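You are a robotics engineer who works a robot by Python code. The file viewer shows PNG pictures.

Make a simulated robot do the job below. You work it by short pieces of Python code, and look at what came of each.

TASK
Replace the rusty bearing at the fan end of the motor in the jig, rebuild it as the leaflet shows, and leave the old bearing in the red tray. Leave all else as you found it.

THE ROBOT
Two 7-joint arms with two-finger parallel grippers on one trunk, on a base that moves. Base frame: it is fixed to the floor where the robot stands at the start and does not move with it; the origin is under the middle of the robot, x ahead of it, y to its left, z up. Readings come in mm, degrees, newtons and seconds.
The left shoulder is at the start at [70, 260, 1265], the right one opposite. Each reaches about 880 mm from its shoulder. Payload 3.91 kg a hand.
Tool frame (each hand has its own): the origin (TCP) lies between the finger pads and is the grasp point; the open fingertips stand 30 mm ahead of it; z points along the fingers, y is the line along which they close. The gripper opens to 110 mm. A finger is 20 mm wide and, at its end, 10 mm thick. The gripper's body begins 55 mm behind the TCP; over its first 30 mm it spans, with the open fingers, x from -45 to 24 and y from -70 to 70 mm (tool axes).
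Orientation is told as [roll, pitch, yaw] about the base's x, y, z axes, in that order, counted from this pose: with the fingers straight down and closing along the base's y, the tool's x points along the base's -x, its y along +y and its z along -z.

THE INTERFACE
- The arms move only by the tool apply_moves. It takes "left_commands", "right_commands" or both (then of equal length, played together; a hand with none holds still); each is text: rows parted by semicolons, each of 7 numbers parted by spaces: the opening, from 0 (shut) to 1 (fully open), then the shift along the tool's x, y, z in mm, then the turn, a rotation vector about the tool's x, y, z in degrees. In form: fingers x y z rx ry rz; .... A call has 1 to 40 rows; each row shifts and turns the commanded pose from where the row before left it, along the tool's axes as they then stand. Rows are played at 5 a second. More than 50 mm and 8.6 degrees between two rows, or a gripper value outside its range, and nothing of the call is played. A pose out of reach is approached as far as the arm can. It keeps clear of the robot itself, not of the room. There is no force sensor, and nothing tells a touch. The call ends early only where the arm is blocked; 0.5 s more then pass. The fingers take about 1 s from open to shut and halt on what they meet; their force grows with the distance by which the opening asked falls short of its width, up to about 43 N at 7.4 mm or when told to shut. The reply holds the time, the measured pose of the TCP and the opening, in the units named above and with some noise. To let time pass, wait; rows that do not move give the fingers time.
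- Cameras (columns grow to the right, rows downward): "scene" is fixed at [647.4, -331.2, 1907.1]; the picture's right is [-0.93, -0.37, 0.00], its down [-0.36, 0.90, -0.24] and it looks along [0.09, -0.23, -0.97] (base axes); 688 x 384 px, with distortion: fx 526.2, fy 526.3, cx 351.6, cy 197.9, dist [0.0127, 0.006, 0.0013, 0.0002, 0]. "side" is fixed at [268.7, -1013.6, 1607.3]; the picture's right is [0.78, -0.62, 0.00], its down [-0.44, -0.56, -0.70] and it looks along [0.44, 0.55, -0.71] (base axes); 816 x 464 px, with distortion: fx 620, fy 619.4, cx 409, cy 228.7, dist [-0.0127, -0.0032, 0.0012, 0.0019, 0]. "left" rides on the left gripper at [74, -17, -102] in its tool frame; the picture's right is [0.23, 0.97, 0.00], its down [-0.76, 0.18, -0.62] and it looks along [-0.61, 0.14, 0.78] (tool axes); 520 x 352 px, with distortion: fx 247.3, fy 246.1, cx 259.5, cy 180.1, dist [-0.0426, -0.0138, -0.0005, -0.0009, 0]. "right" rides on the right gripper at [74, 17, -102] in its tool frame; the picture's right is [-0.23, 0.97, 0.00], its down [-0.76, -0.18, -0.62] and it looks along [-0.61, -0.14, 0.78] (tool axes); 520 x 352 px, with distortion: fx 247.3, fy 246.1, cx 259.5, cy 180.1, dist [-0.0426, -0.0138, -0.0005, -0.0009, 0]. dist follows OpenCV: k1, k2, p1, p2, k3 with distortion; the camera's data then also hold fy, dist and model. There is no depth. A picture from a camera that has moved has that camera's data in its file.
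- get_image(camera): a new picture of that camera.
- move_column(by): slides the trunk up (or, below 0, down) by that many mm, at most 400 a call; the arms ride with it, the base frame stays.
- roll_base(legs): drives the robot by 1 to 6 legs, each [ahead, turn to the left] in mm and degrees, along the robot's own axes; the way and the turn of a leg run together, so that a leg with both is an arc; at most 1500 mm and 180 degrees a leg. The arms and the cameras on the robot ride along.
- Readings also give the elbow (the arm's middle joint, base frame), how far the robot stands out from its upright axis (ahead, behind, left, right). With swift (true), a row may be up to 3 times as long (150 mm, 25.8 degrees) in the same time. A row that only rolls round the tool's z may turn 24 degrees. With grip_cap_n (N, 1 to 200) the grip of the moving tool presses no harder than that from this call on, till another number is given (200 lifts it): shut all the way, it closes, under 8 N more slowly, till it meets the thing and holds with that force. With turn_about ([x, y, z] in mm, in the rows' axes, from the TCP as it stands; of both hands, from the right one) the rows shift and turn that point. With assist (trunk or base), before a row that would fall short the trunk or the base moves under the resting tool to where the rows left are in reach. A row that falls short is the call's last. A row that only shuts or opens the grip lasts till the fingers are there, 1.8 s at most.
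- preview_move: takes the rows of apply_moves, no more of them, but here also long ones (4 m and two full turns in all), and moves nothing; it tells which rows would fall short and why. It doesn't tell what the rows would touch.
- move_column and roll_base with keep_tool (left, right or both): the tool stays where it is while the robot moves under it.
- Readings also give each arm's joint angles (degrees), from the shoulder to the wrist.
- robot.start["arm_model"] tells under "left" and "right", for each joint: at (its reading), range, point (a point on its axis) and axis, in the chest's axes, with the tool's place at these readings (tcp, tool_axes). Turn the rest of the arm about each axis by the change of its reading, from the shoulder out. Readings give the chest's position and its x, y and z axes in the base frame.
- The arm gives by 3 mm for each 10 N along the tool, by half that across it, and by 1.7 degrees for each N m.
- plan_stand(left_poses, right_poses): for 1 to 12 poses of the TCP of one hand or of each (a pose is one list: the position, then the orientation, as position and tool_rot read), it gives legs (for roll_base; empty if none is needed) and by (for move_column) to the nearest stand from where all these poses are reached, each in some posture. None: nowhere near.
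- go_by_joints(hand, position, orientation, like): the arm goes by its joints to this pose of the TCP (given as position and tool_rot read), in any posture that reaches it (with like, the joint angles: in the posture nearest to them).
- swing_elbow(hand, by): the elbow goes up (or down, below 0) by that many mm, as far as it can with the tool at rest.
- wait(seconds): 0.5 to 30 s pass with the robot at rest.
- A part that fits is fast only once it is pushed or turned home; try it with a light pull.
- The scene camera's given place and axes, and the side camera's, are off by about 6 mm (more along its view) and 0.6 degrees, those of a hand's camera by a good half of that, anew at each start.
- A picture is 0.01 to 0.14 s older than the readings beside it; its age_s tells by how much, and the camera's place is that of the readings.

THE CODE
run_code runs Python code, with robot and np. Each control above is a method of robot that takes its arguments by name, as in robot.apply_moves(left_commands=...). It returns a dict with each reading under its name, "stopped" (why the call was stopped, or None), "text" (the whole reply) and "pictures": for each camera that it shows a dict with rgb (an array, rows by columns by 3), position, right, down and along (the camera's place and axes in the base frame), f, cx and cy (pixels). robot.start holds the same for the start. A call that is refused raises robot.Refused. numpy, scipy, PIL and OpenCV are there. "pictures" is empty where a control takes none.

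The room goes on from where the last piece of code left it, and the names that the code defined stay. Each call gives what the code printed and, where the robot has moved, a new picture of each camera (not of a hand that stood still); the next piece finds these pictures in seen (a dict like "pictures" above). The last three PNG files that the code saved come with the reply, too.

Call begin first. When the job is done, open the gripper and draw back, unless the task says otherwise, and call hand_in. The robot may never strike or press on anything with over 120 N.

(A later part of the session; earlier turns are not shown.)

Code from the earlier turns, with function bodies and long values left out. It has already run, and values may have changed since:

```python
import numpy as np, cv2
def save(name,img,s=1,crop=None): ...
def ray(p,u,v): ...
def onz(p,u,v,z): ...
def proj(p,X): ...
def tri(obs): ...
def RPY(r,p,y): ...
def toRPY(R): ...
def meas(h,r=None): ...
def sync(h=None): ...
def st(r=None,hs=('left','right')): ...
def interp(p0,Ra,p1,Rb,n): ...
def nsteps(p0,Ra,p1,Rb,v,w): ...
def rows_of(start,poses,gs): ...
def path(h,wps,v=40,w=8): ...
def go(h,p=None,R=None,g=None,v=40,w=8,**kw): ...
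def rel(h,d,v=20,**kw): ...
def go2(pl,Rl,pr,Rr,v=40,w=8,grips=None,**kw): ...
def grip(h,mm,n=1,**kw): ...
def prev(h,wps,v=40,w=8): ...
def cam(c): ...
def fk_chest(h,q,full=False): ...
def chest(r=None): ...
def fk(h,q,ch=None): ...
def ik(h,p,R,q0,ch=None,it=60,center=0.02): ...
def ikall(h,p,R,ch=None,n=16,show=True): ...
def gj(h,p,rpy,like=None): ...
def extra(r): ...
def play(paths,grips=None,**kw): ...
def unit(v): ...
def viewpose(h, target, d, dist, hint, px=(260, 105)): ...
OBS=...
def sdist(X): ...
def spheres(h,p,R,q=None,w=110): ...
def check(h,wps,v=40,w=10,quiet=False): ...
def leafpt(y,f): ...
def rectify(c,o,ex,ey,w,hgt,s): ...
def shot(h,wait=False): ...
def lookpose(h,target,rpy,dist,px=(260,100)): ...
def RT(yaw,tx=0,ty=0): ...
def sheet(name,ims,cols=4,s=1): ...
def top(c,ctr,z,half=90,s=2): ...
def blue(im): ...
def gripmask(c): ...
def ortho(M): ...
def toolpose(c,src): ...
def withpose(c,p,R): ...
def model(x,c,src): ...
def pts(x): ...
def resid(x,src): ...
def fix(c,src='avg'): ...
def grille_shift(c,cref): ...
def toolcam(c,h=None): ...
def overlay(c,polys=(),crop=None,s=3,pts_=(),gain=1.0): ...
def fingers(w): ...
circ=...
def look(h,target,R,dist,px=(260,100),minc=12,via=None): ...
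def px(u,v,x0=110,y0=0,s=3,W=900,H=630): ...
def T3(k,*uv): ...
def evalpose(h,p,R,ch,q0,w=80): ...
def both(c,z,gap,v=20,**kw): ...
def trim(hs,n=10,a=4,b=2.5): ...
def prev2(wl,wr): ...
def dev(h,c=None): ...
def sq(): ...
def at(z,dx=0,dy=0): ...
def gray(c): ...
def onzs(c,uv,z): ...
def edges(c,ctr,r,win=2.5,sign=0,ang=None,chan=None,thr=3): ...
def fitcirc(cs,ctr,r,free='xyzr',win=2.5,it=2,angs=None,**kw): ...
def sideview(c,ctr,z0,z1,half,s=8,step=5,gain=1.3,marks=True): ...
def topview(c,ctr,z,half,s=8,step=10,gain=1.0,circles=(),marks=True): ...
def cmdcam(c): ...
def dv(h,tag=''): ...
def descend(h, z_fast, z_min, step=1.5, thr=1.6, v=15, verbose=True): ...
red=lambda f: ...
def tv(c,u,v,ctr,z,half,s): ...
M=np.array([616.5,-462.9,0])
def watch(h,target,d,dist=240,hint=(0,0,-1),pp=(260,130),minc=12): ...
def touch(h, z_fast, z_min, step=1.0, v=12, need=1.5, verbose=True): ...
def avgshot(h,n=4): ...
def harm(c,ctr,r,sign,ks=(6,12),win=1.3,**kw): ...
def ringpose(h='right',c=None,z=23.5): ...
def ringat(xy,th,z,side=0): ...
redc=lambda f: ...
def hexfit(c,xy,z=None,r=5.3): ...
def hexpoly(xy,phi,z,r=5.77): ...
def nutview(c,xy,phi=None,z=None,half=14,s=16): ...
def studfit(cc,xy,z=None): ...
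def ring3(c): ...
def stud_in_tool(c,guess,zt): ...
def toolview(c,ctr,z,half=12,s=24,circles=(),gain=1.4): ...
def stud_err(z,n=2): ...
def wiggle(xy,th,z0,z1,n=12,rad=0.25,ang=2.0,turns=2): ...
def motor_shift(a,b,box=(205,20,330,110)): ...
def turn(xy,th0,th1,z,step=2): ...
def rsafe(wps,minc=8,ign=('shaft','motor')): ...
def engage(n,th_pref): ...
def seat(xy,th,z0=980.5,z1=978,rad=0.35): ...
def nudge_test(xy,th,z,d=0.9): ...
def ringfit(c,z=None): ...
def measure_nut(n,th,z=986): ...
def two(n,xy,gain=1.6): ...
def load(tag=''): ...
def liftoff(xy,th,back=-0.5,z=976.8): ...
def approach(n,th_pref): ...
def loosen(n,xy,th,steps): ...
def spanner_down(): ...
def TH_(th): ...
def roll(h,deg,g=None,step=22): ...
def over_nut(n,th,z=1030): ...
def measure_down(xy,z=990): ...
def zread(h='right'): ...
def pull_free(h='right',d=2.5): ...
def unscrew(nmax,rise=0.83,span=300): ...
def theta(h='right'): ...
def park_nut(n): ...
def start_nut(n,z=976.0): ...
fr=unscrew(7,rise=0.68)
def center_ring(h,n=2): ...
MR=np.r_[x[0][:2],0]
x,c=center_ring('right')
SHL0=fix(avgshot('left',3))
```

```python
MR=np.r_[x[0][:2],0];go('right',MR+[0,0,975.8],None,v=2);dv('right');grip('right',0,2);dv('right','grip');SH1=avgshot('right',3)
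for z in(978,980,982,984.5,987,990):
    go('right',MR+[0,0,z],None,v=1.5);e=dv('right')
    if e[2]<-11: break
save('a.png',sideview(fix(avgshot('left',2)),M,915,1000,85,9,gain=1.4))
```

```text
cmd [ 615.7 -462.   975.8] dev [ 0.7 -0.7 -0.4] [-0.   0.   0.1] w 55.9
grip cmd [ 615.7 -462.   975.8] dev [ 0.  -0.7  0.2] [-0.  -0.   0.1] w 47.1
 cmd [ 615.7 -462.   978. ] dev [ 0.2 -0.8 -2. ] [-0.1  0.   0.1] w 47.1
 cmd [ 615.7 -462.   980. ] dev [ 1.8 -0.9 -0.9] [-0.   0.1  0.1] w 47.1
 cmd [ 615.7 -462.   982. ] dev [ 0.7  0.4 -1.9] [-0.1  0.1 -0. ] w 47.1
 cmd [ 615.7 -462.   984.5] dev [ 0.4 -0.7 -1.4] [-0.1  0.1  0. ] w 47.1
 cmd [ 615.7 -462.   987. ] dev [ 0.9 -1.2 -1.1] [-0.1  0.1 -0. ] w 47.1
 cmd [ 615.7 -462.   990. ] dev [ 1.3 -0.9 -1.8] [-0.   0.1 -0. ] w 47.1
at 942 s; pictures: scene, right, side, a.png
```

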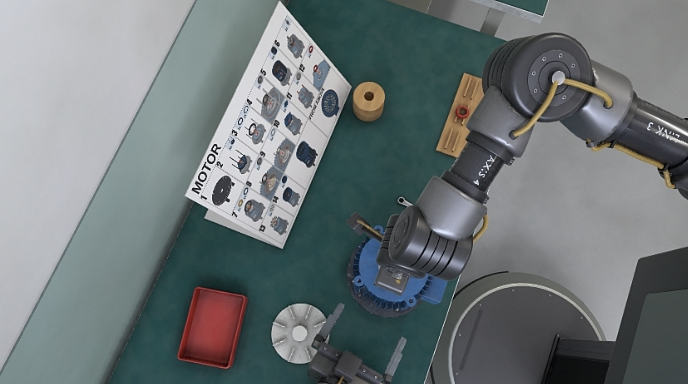

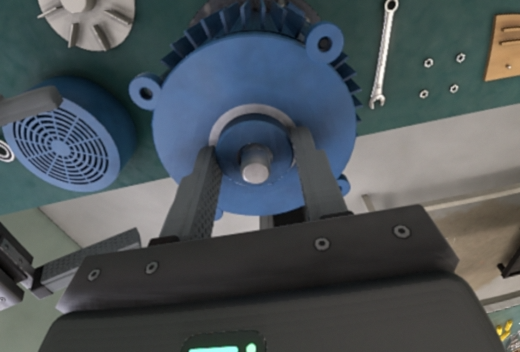

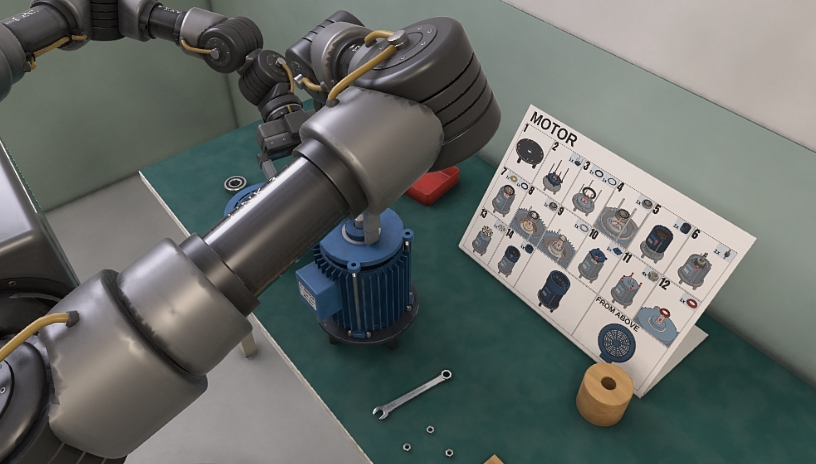

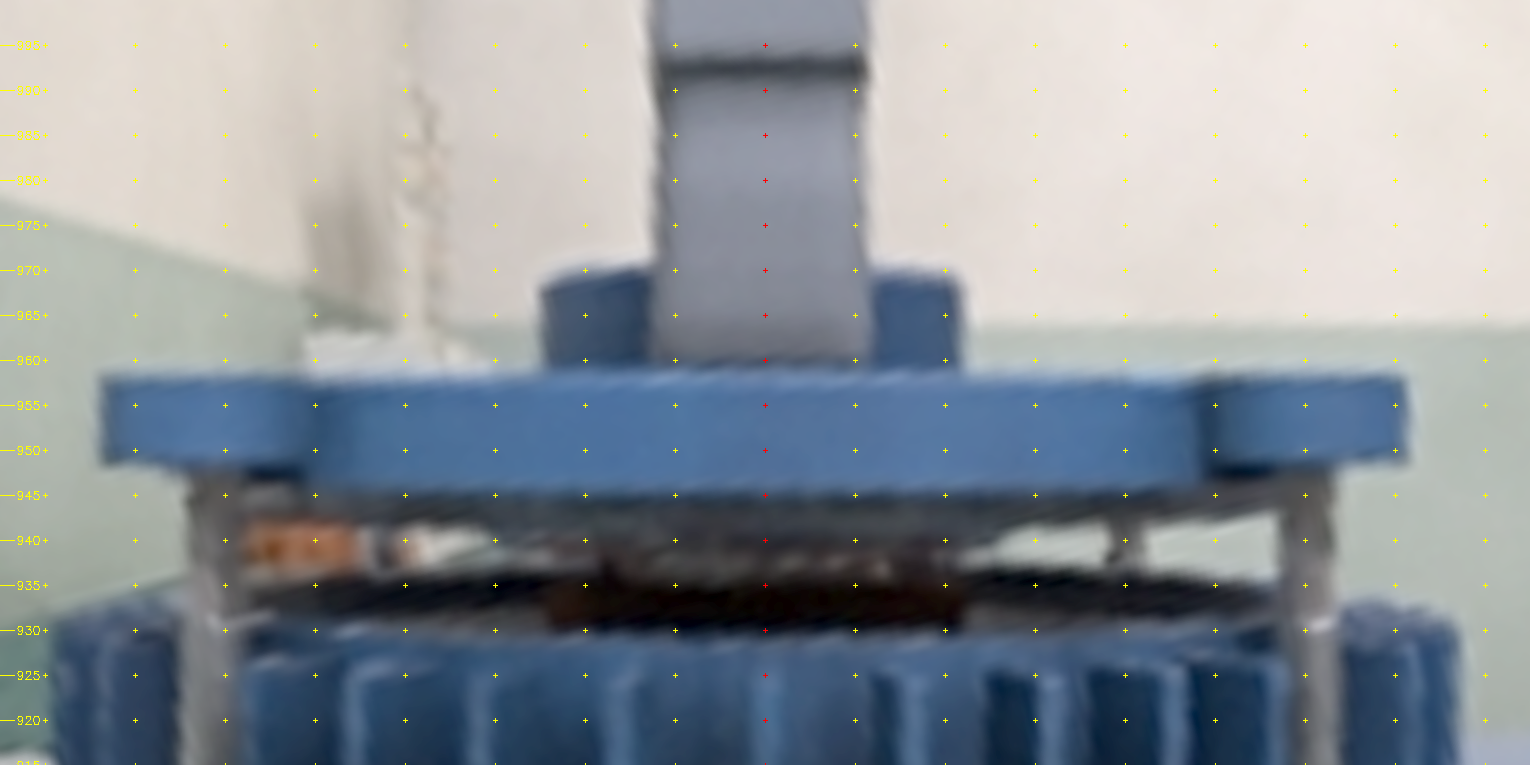

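```python
go('right',MR+[0,0,1005],None,v=3);dv('right');go('right',MR+[0,0,1035],None,v=4);dv('right');go('right',MR+[0,0,1060],None,v=8);dv('right')
SH2=avgshot('right',3)
save('a.png',sideview(fix(avgshot('left',3)),M,915,1045,85,8,gain=1.6))
sheet('b.png',[overlay(c,[],(110,0,410,230),3) for c in(SH1,SH2)],2)
```

```text
cmd [ 615.7 -462.  1005. ] dev [ 0.4  0.5 -0.1] [0.  0.1 0.1] w 47.1
 cmd [ 615.7 -462.  1035. ] dev [ 0.7 -0.7  0.1] [-0.   0.   0.1] w 47.1
 cmd [ 615.7 -462.  1060. ] dev [0.2 0.4 0.6] [-0.   0.   0.1] w 47.1
at 948 s; pictures: scene, right, side, a.png, b.png
```

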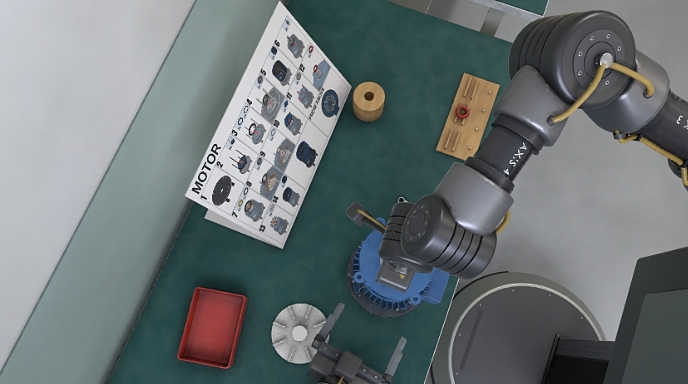

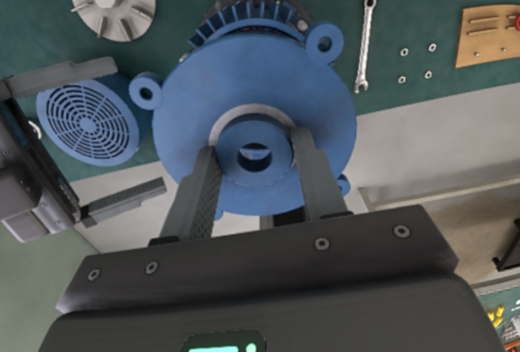

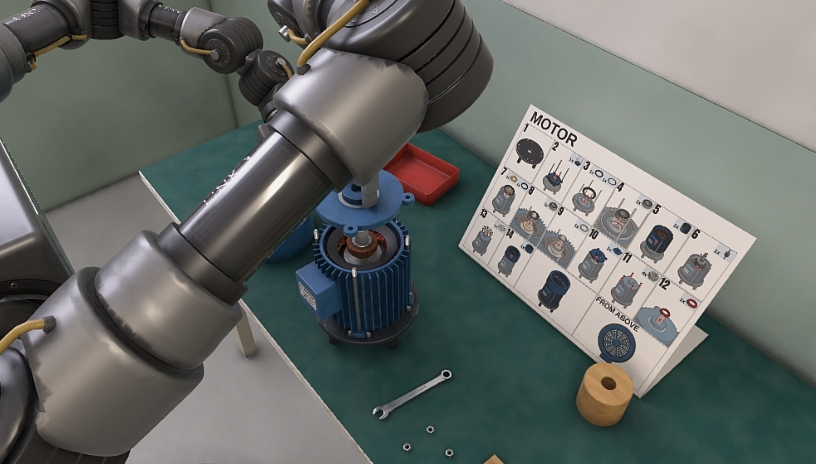

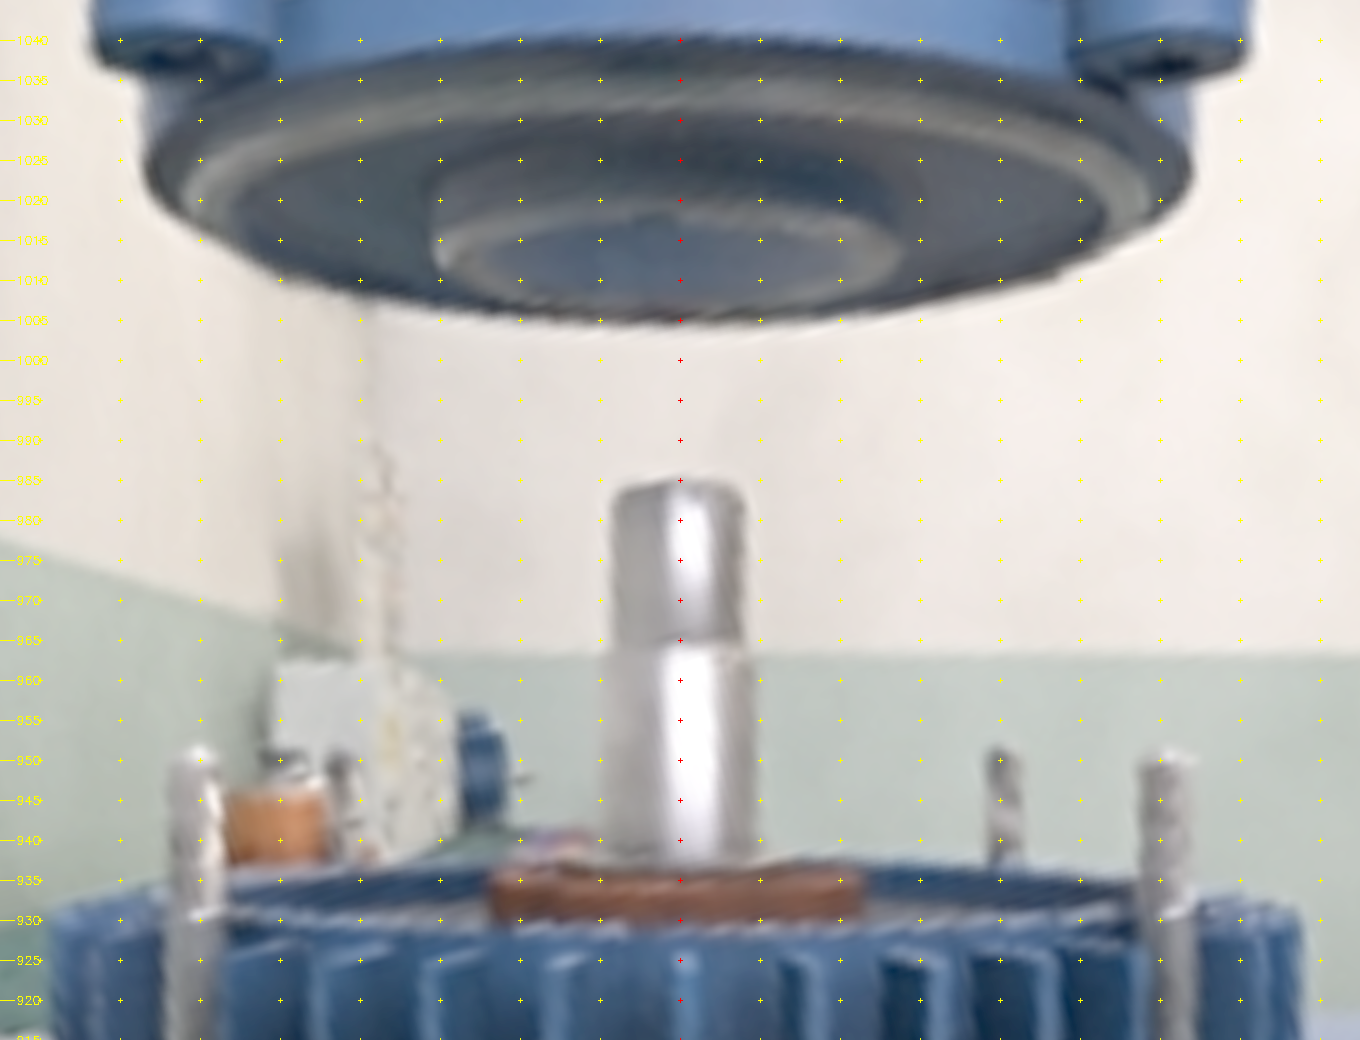

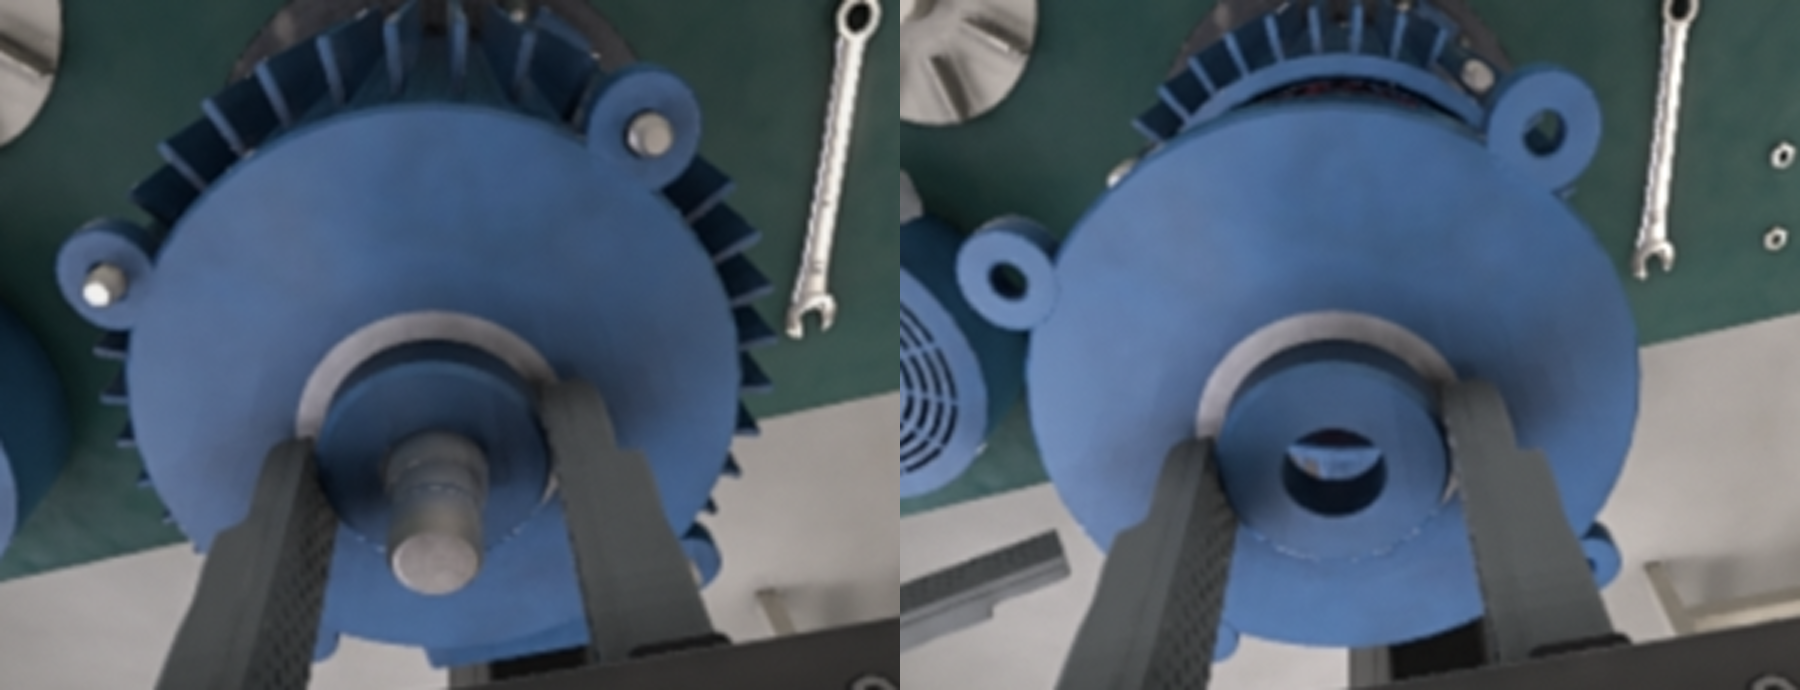

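```python
SHP=np.array([735,-700,0.])
wps=[(SHP+[0,0,1060],None),(SHP+[0,0,810],None)];rsafe(wps+[(SHP+[0,0,788],None)]);play({'right':path('right',wps,v=22)})
zc,hit=touch('right',794,783);SHZ=zc;go('right',SHP+[0,0,zc-0.3],None,v=2);SH3=avgshot('right',2);grip('right',58,3);SH4=avgshot('right',2)
go('right',SHP+[0,0,830],None,v=8);go('right',SHP+[-40,0,1030],None)
OBS['shield']=('cyl',735,-700,80,772)
sheet('b.png',[overlay(c,[],(110,0,410,230),3) for c in(SH3,SH4)],2)
```

```text
touch [(794.0, 793.0), (793.0, 793.1), (792.0, 792.1), (791.0, 790.5), (790.0, 790.5), (789.0, 789.7), (788.0, 789.3), (787.0, 789.2), (786.0, 789.3)] True
at 964 s; pictures: scene, right, side, b.png
```

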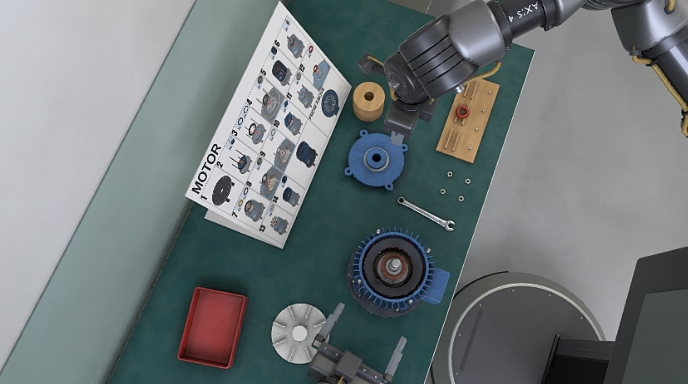

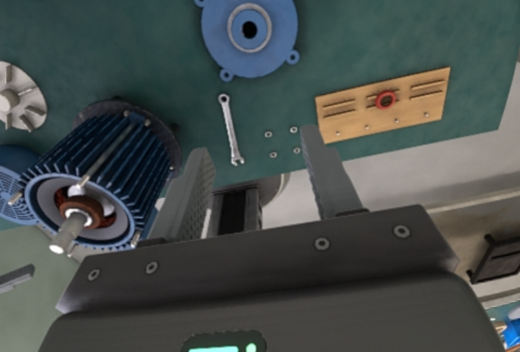

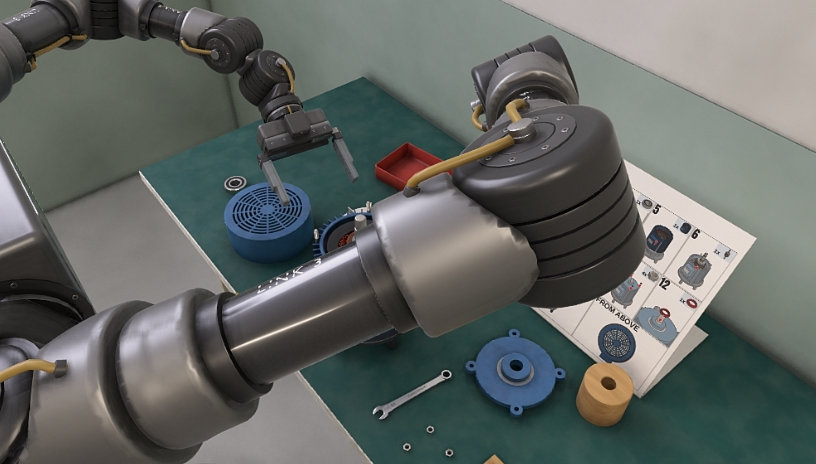

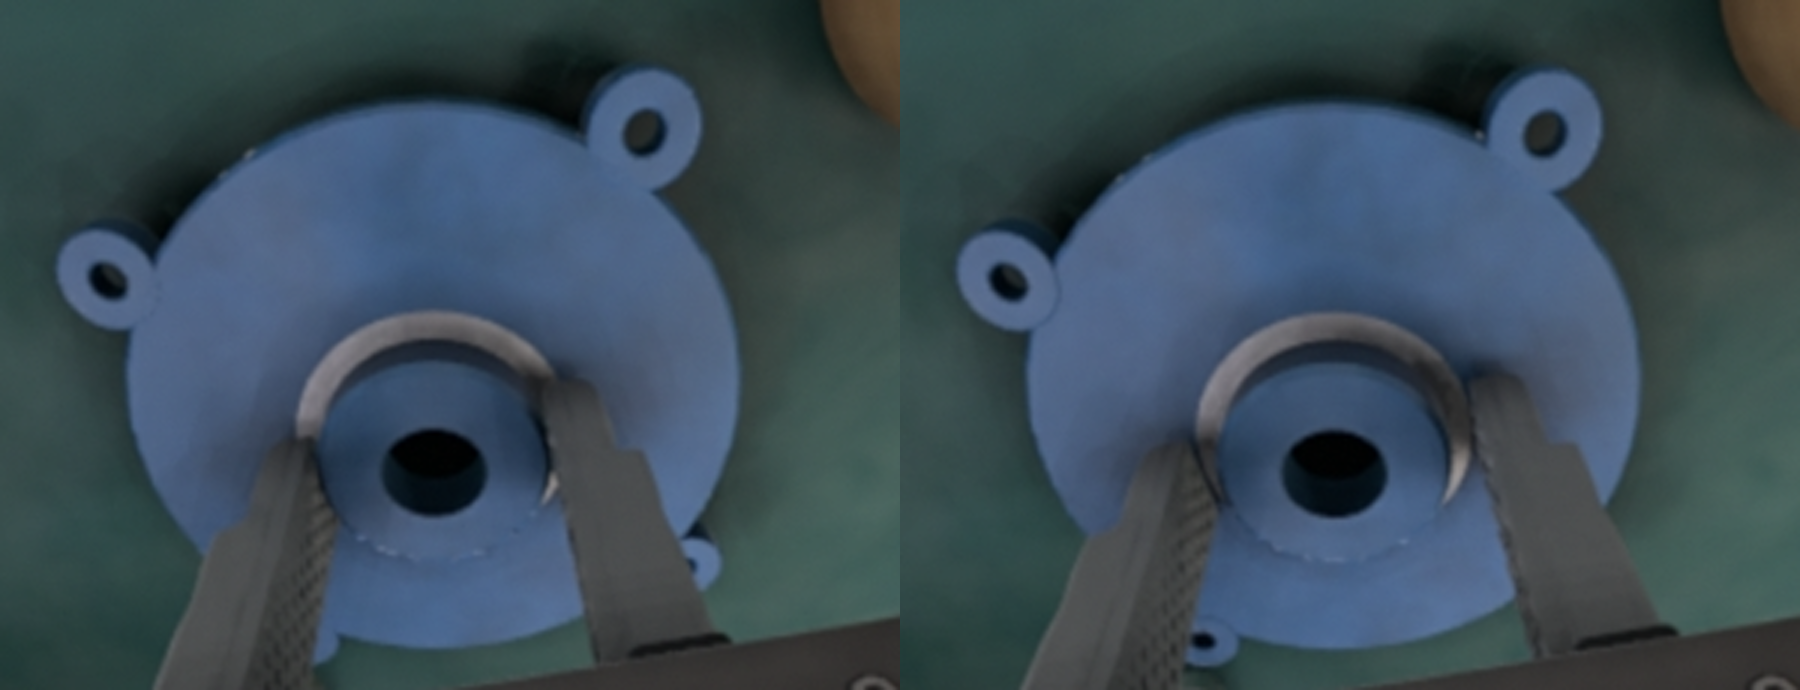

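```python
go('right',[620,-740,1050],None)
go('left',[620,-330,1050],[0,0,-120])
TV2=[]
for R,d,pp in((RT(-100,0,-10),200,(260,110)),(RT(180,0,20),200,(260,110)),(RT(100,0,0),200,(260,110))):
    c=look('left',at(936),R,d,pp,minc=8)
    if c: TV2.append(fix(avgshot('left',3)))
sheet('a.png',[topview(c,M,936,66,7,marks=False,gain=1.5) for c in TV2],2)
sheet('b.png',[topview(c,M,937,30,14,marks=True,step=5,gain=1.5) for c in TV2],2)
```

```text
at 977 s; pictures: scene, right, left, side, a.png, b.png
```

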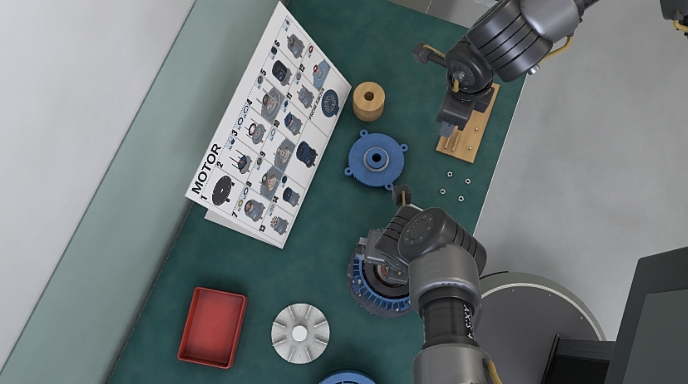

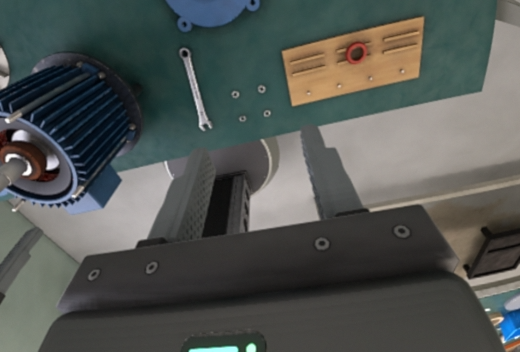

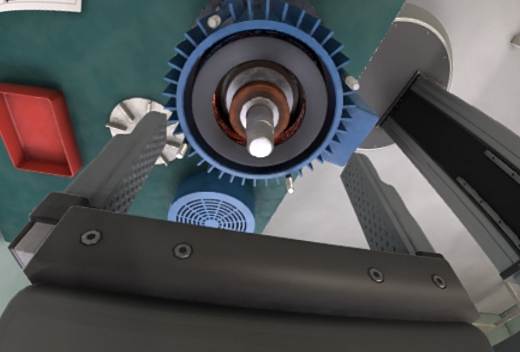

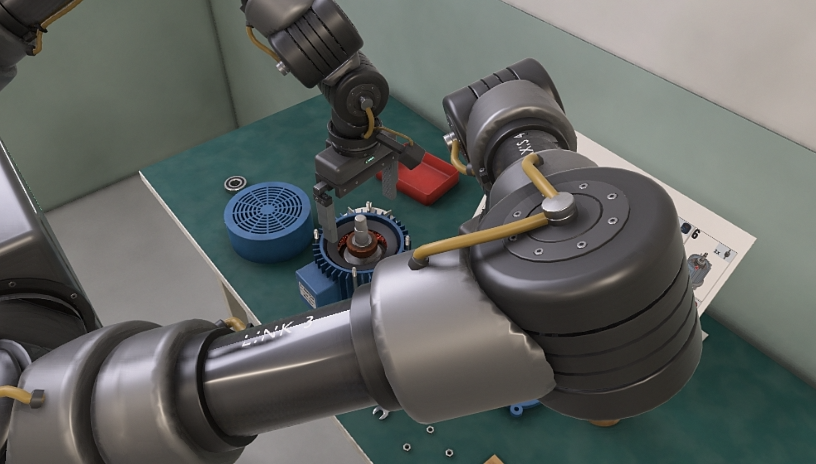

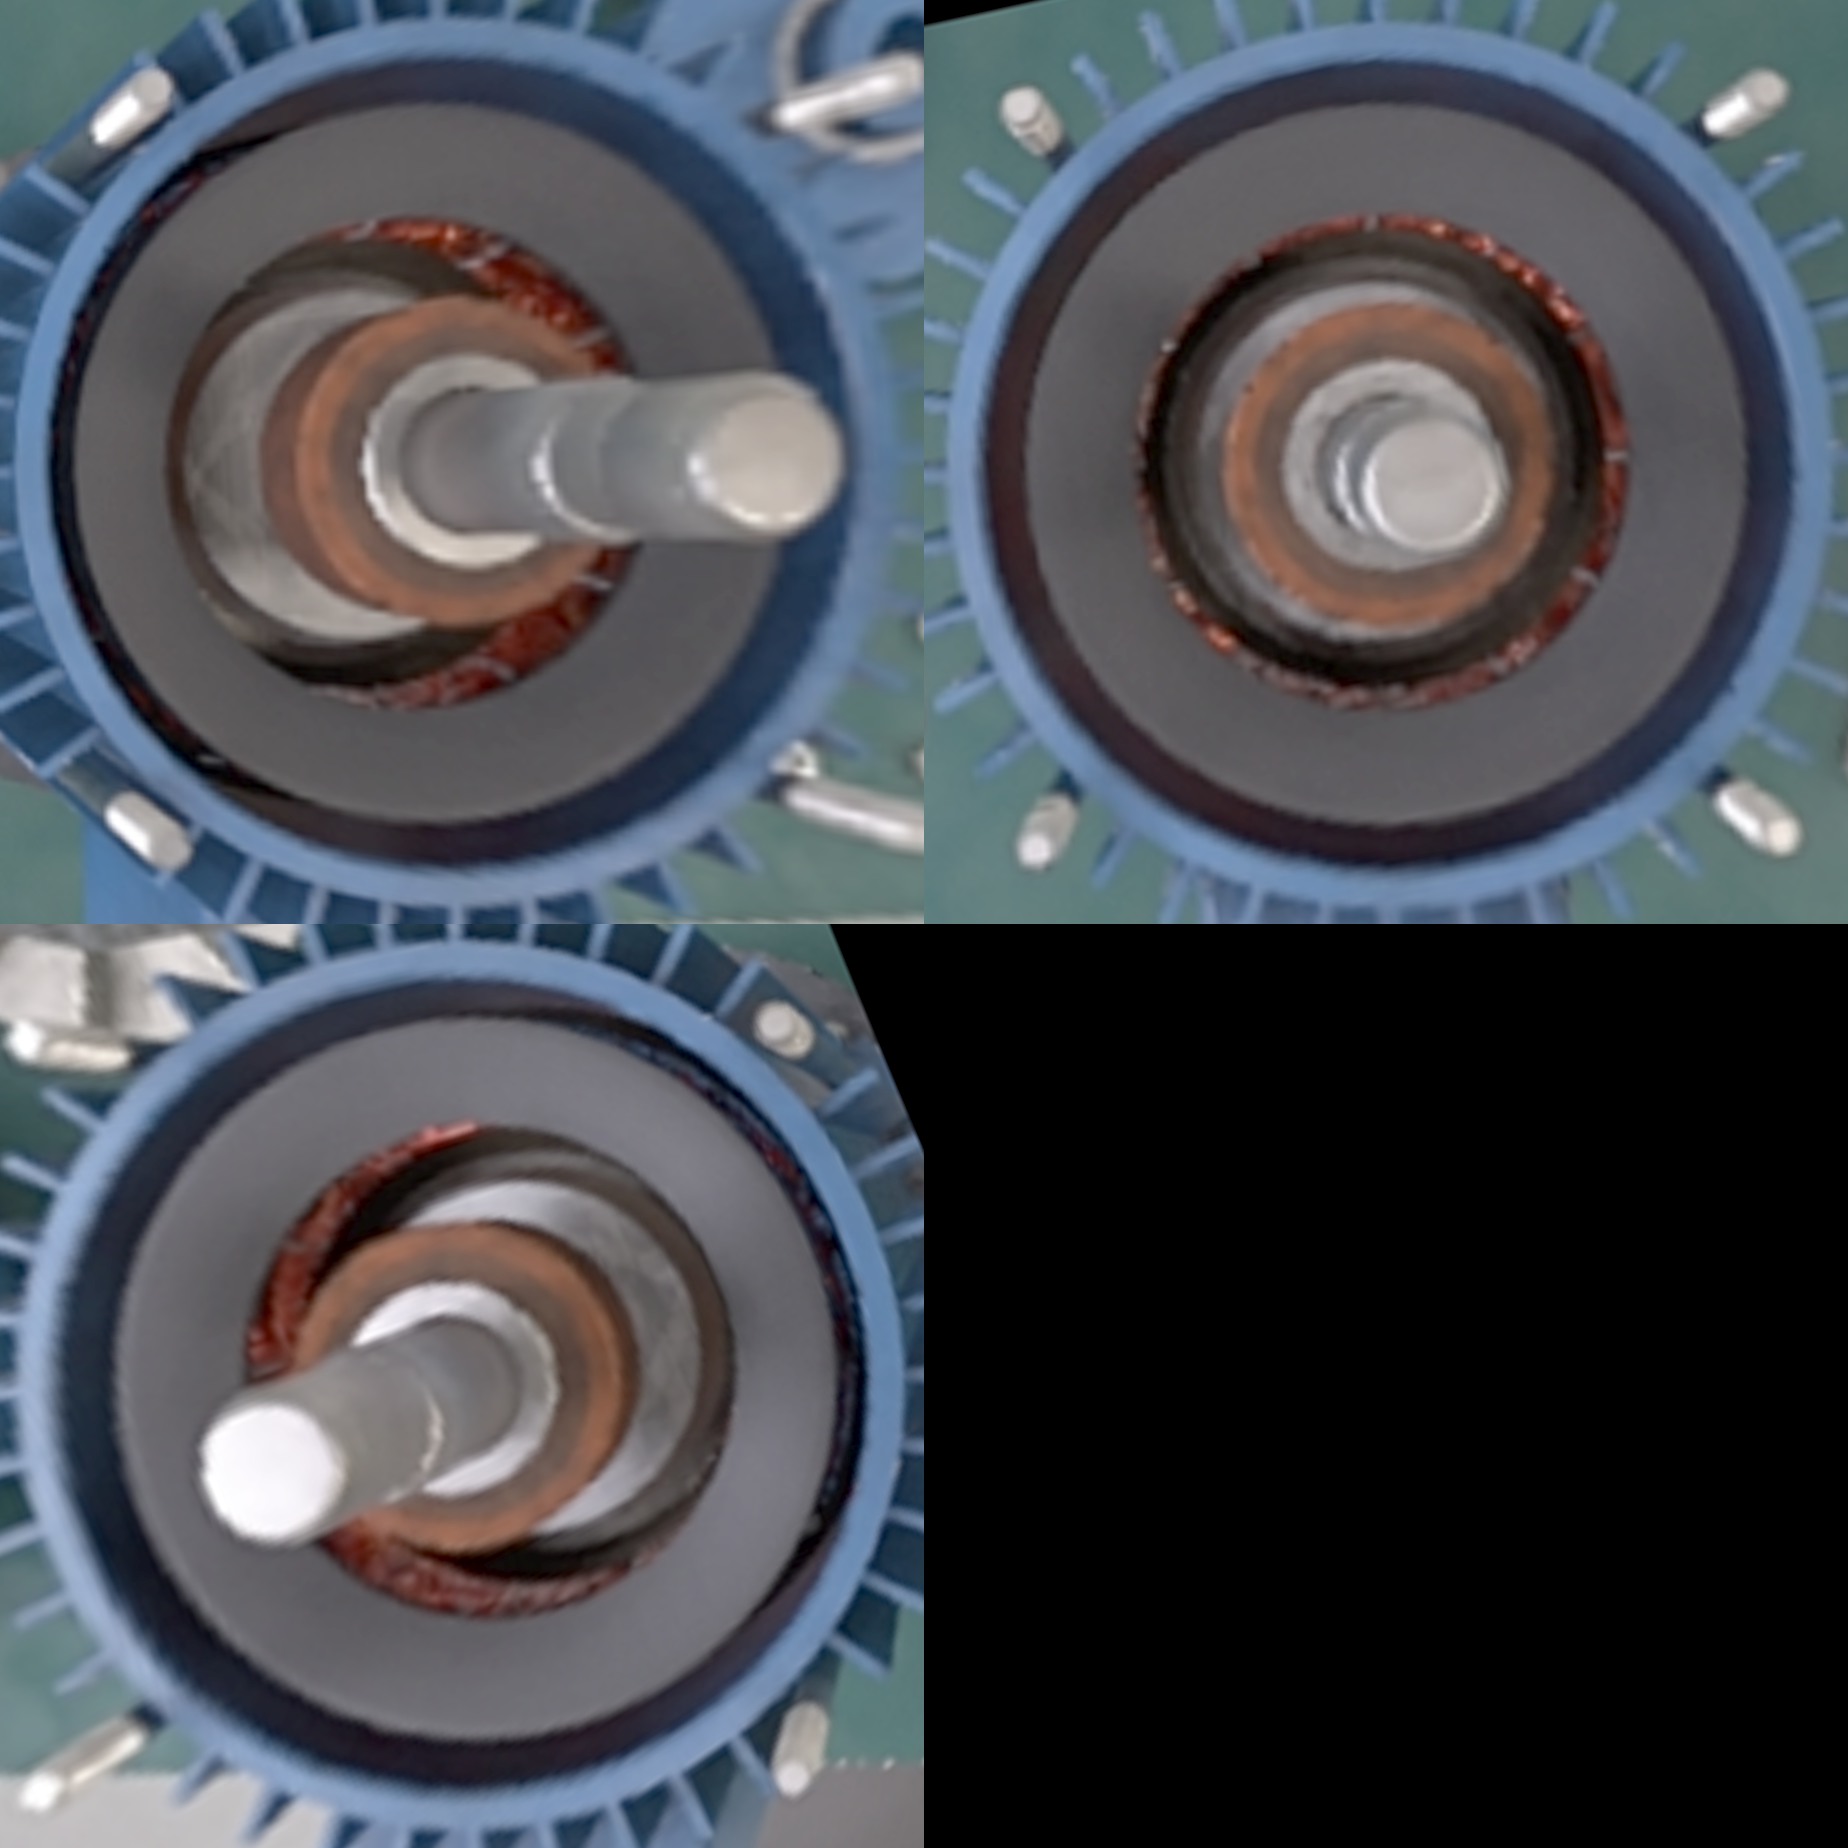

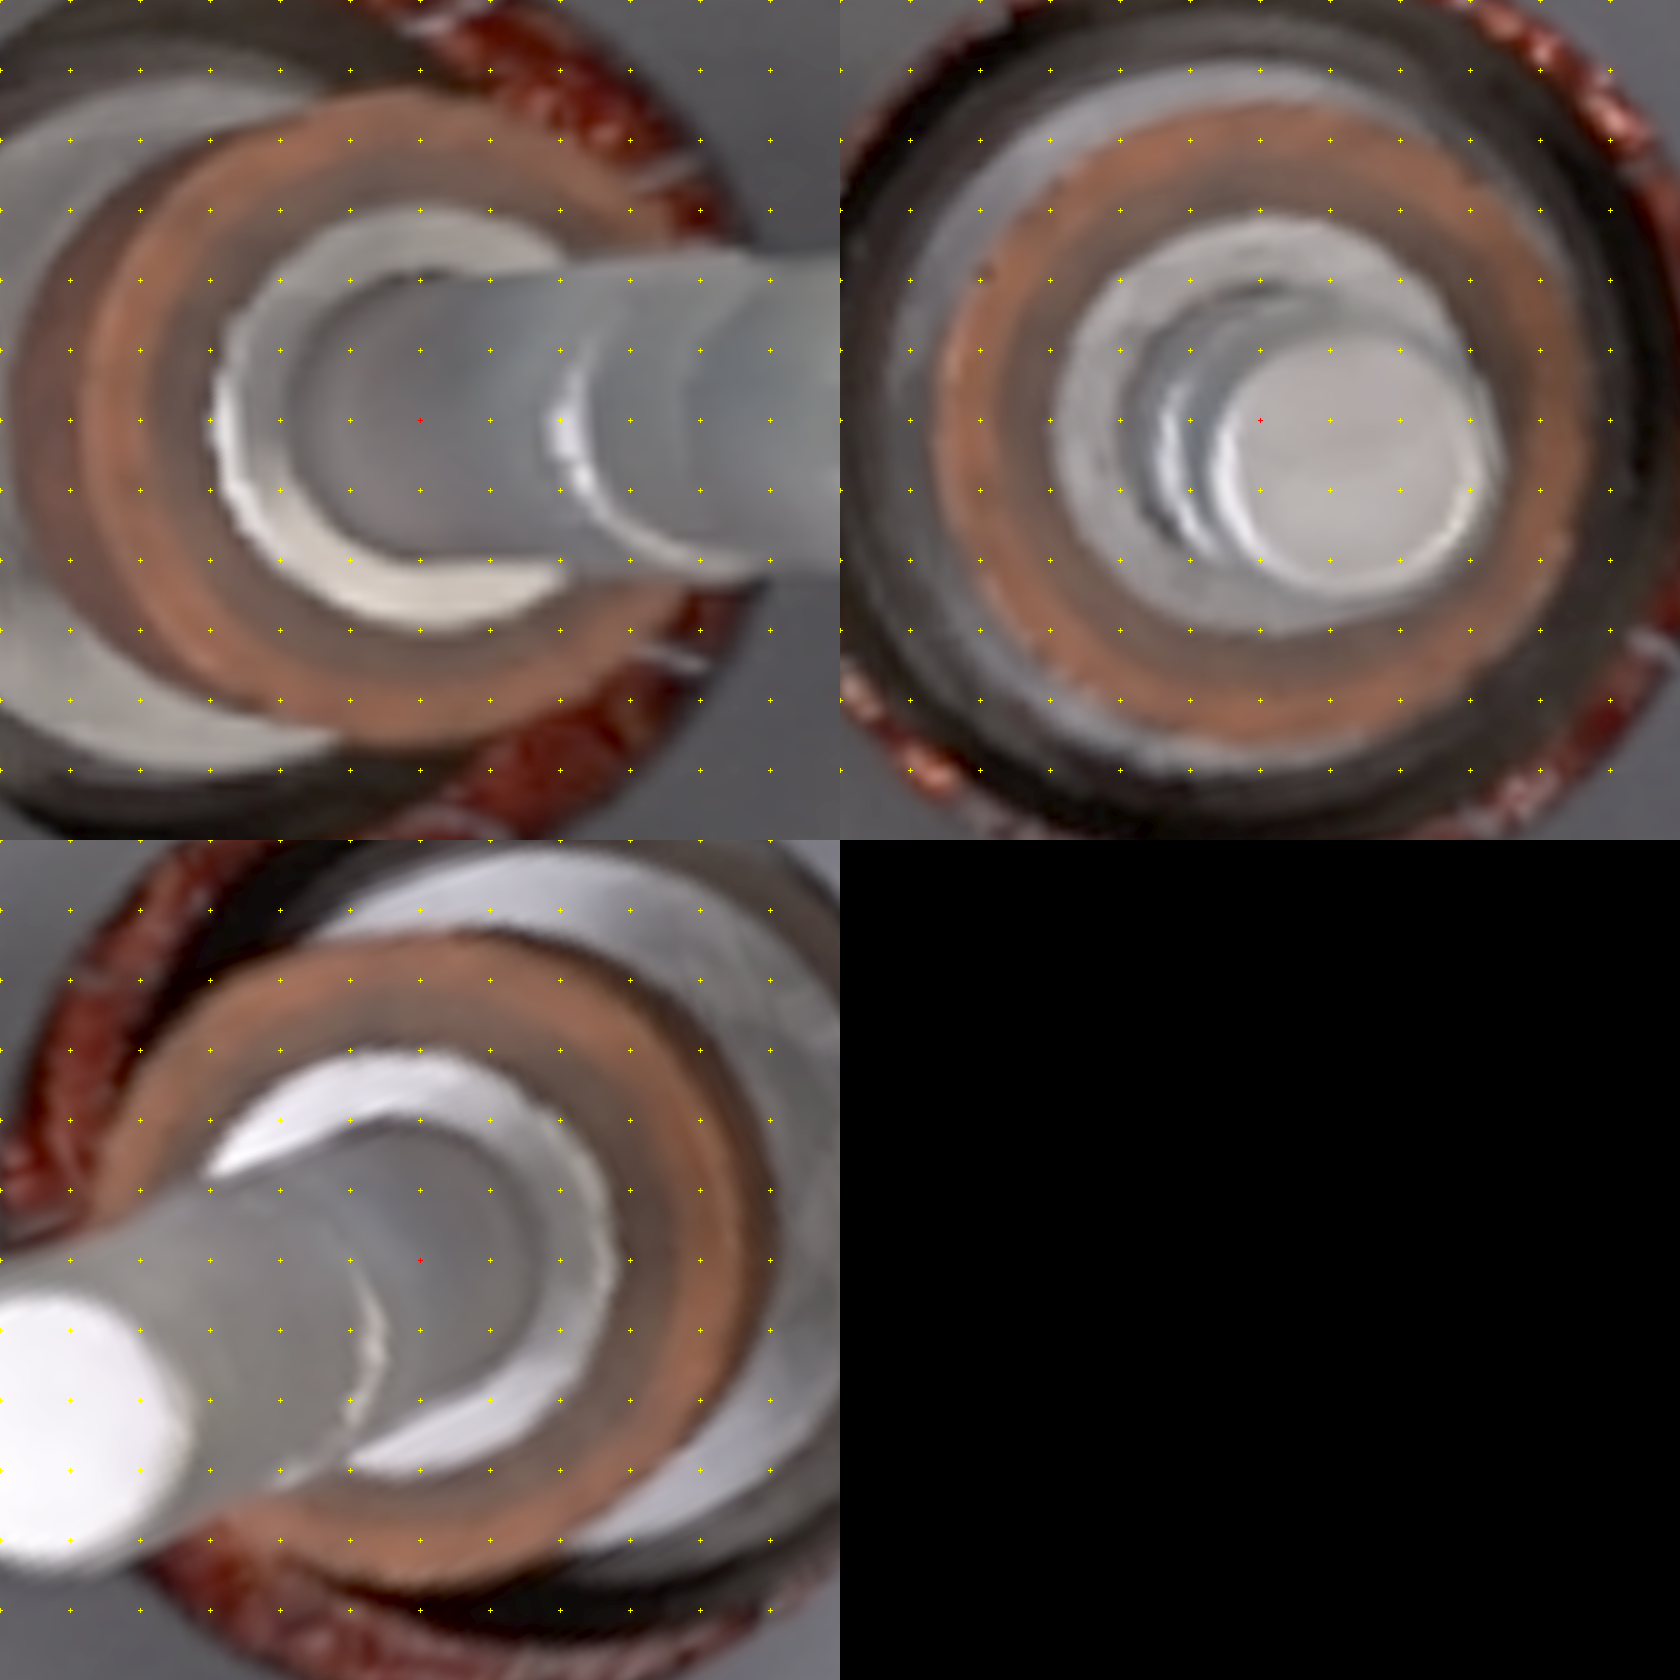

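```python
def facing(cs,half=70,away=False):
    o=[]
    for c in cs:
        d=c['position'][:2]-M[:2];a=np.degrees(np.arctan2(d[1],d[0]))+(180 if away else 0);o.append(a+np.r_[-half:half+1:4])
    return o
def sides(cs,lo=55,hi=115): return [np.r_[a[len(a)//2]+np.r_[lo:hi:3],a[len(a)//2]-np.r_[lo:hi:3]] for a in facing(cs)]
bl=lambda f:f[...,2]
print('spacer',fitcirc(TV2,at(938),15,sign=-1,chan=bl,angs=facing(TV2,120),win=1.5))
print('bearing race inner edge',fitcirc(TV2,at(936),19.5,sign=1,chan=red,angs=facing(TV2,120),win=1.5,thr=2))
print('bearing outer',fitcirc(TV2,at(936),23.5,sign=-1,chan=redc,angs=[facing(TV2,60)[0],np.r_[0:360:6],facing(TV2,60)[2]],win=1.2))
print('baffle outer',fitcirc(TV2,at(922),55,sign=-1,angs=facing(TV2,80,True),win=4))
print('baffle inner',fitcirc(TV2,at(922),37.5,sign=1,chan=bl,angs=facing(TV2,80,True),win=4))
print('housing rim',fitcirc(TV2,at(931),58.5,sign=1,chan=bl,angs=facing(TV2,80),win=3))
print('shaft top',fitcirc(TV2,at(984.5),7.3,sign=-1,angs=facing(TV2,80,True),win=2))
```

```text
spacer (array([ 616.71, -462.28,  938.56,   14.81]), 0.19, 179)
bearing race inner edge (array([ 616.6 , -462.49,  937.19,   19.18]), 0.23, 183)
bearing outer (array([ 616.69, -462.39,  935.97,   23.19]), 0.13, 96)
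baffle outer (array([ 616.44, -462.53,  928.78,   53.8 ]), 0.17, 117)
baffle inner (array([ 616.42, -462.76,  922.4 ,   38.47]), 0.21, 103)
housing rim (array([ 616.42, -462.38,  934.36,   58.42]), 0.14, 123)
shaft top (array([ 616.8 , -462.71,  983.55,    8.46]), 0.18, 115)
at 977 s; pictures: none, as the robot has not moved
```

```python
M=np.array([616.6,-462.6,0])
go('left',[620,-400,1060],[0,0,180]);go('left',[620,-270,1050],[0,0,-120]);watch('left',at(940),[0,-1,-0.1],255)
go('right',at(1040),[0,0,90],g=37/110);go('right',at(975),None,v=12)
def center_on(h,z,r,sign,chan,half=75,n=2,win=2.0):
    c=avgshot(h,n);th=theta(h);return fitcirc(cmdcam(c),at(z),r,'xy',sign=sign,chan=chan,angs=[th+np.r_[-half:half+1:4]],win=win),c
x,c=center_on('right',938.5,14.85,-1,bl);print(x,dev('right',c))
save('a.png',overlay(cmdcam(c),[(circ(x[0][:3],14.85),(255,255,0))],(170,60,350,200),6,gain=1.4))
save('b.png',sideview(fix(avgshot('left',2)),M,925,970,35,16,gain=1.5))
```

```text
(array([ 617.61, -463.81,  938.5 ,   14.85]), 0.11, 38) (array([-0.6747415 , -0.19855624,  0.58426063]), array([0.01943938, 0.29098759, 0.10703208]))
at 989 s; pictures: scene, right, left, side, a.png, b.png
```

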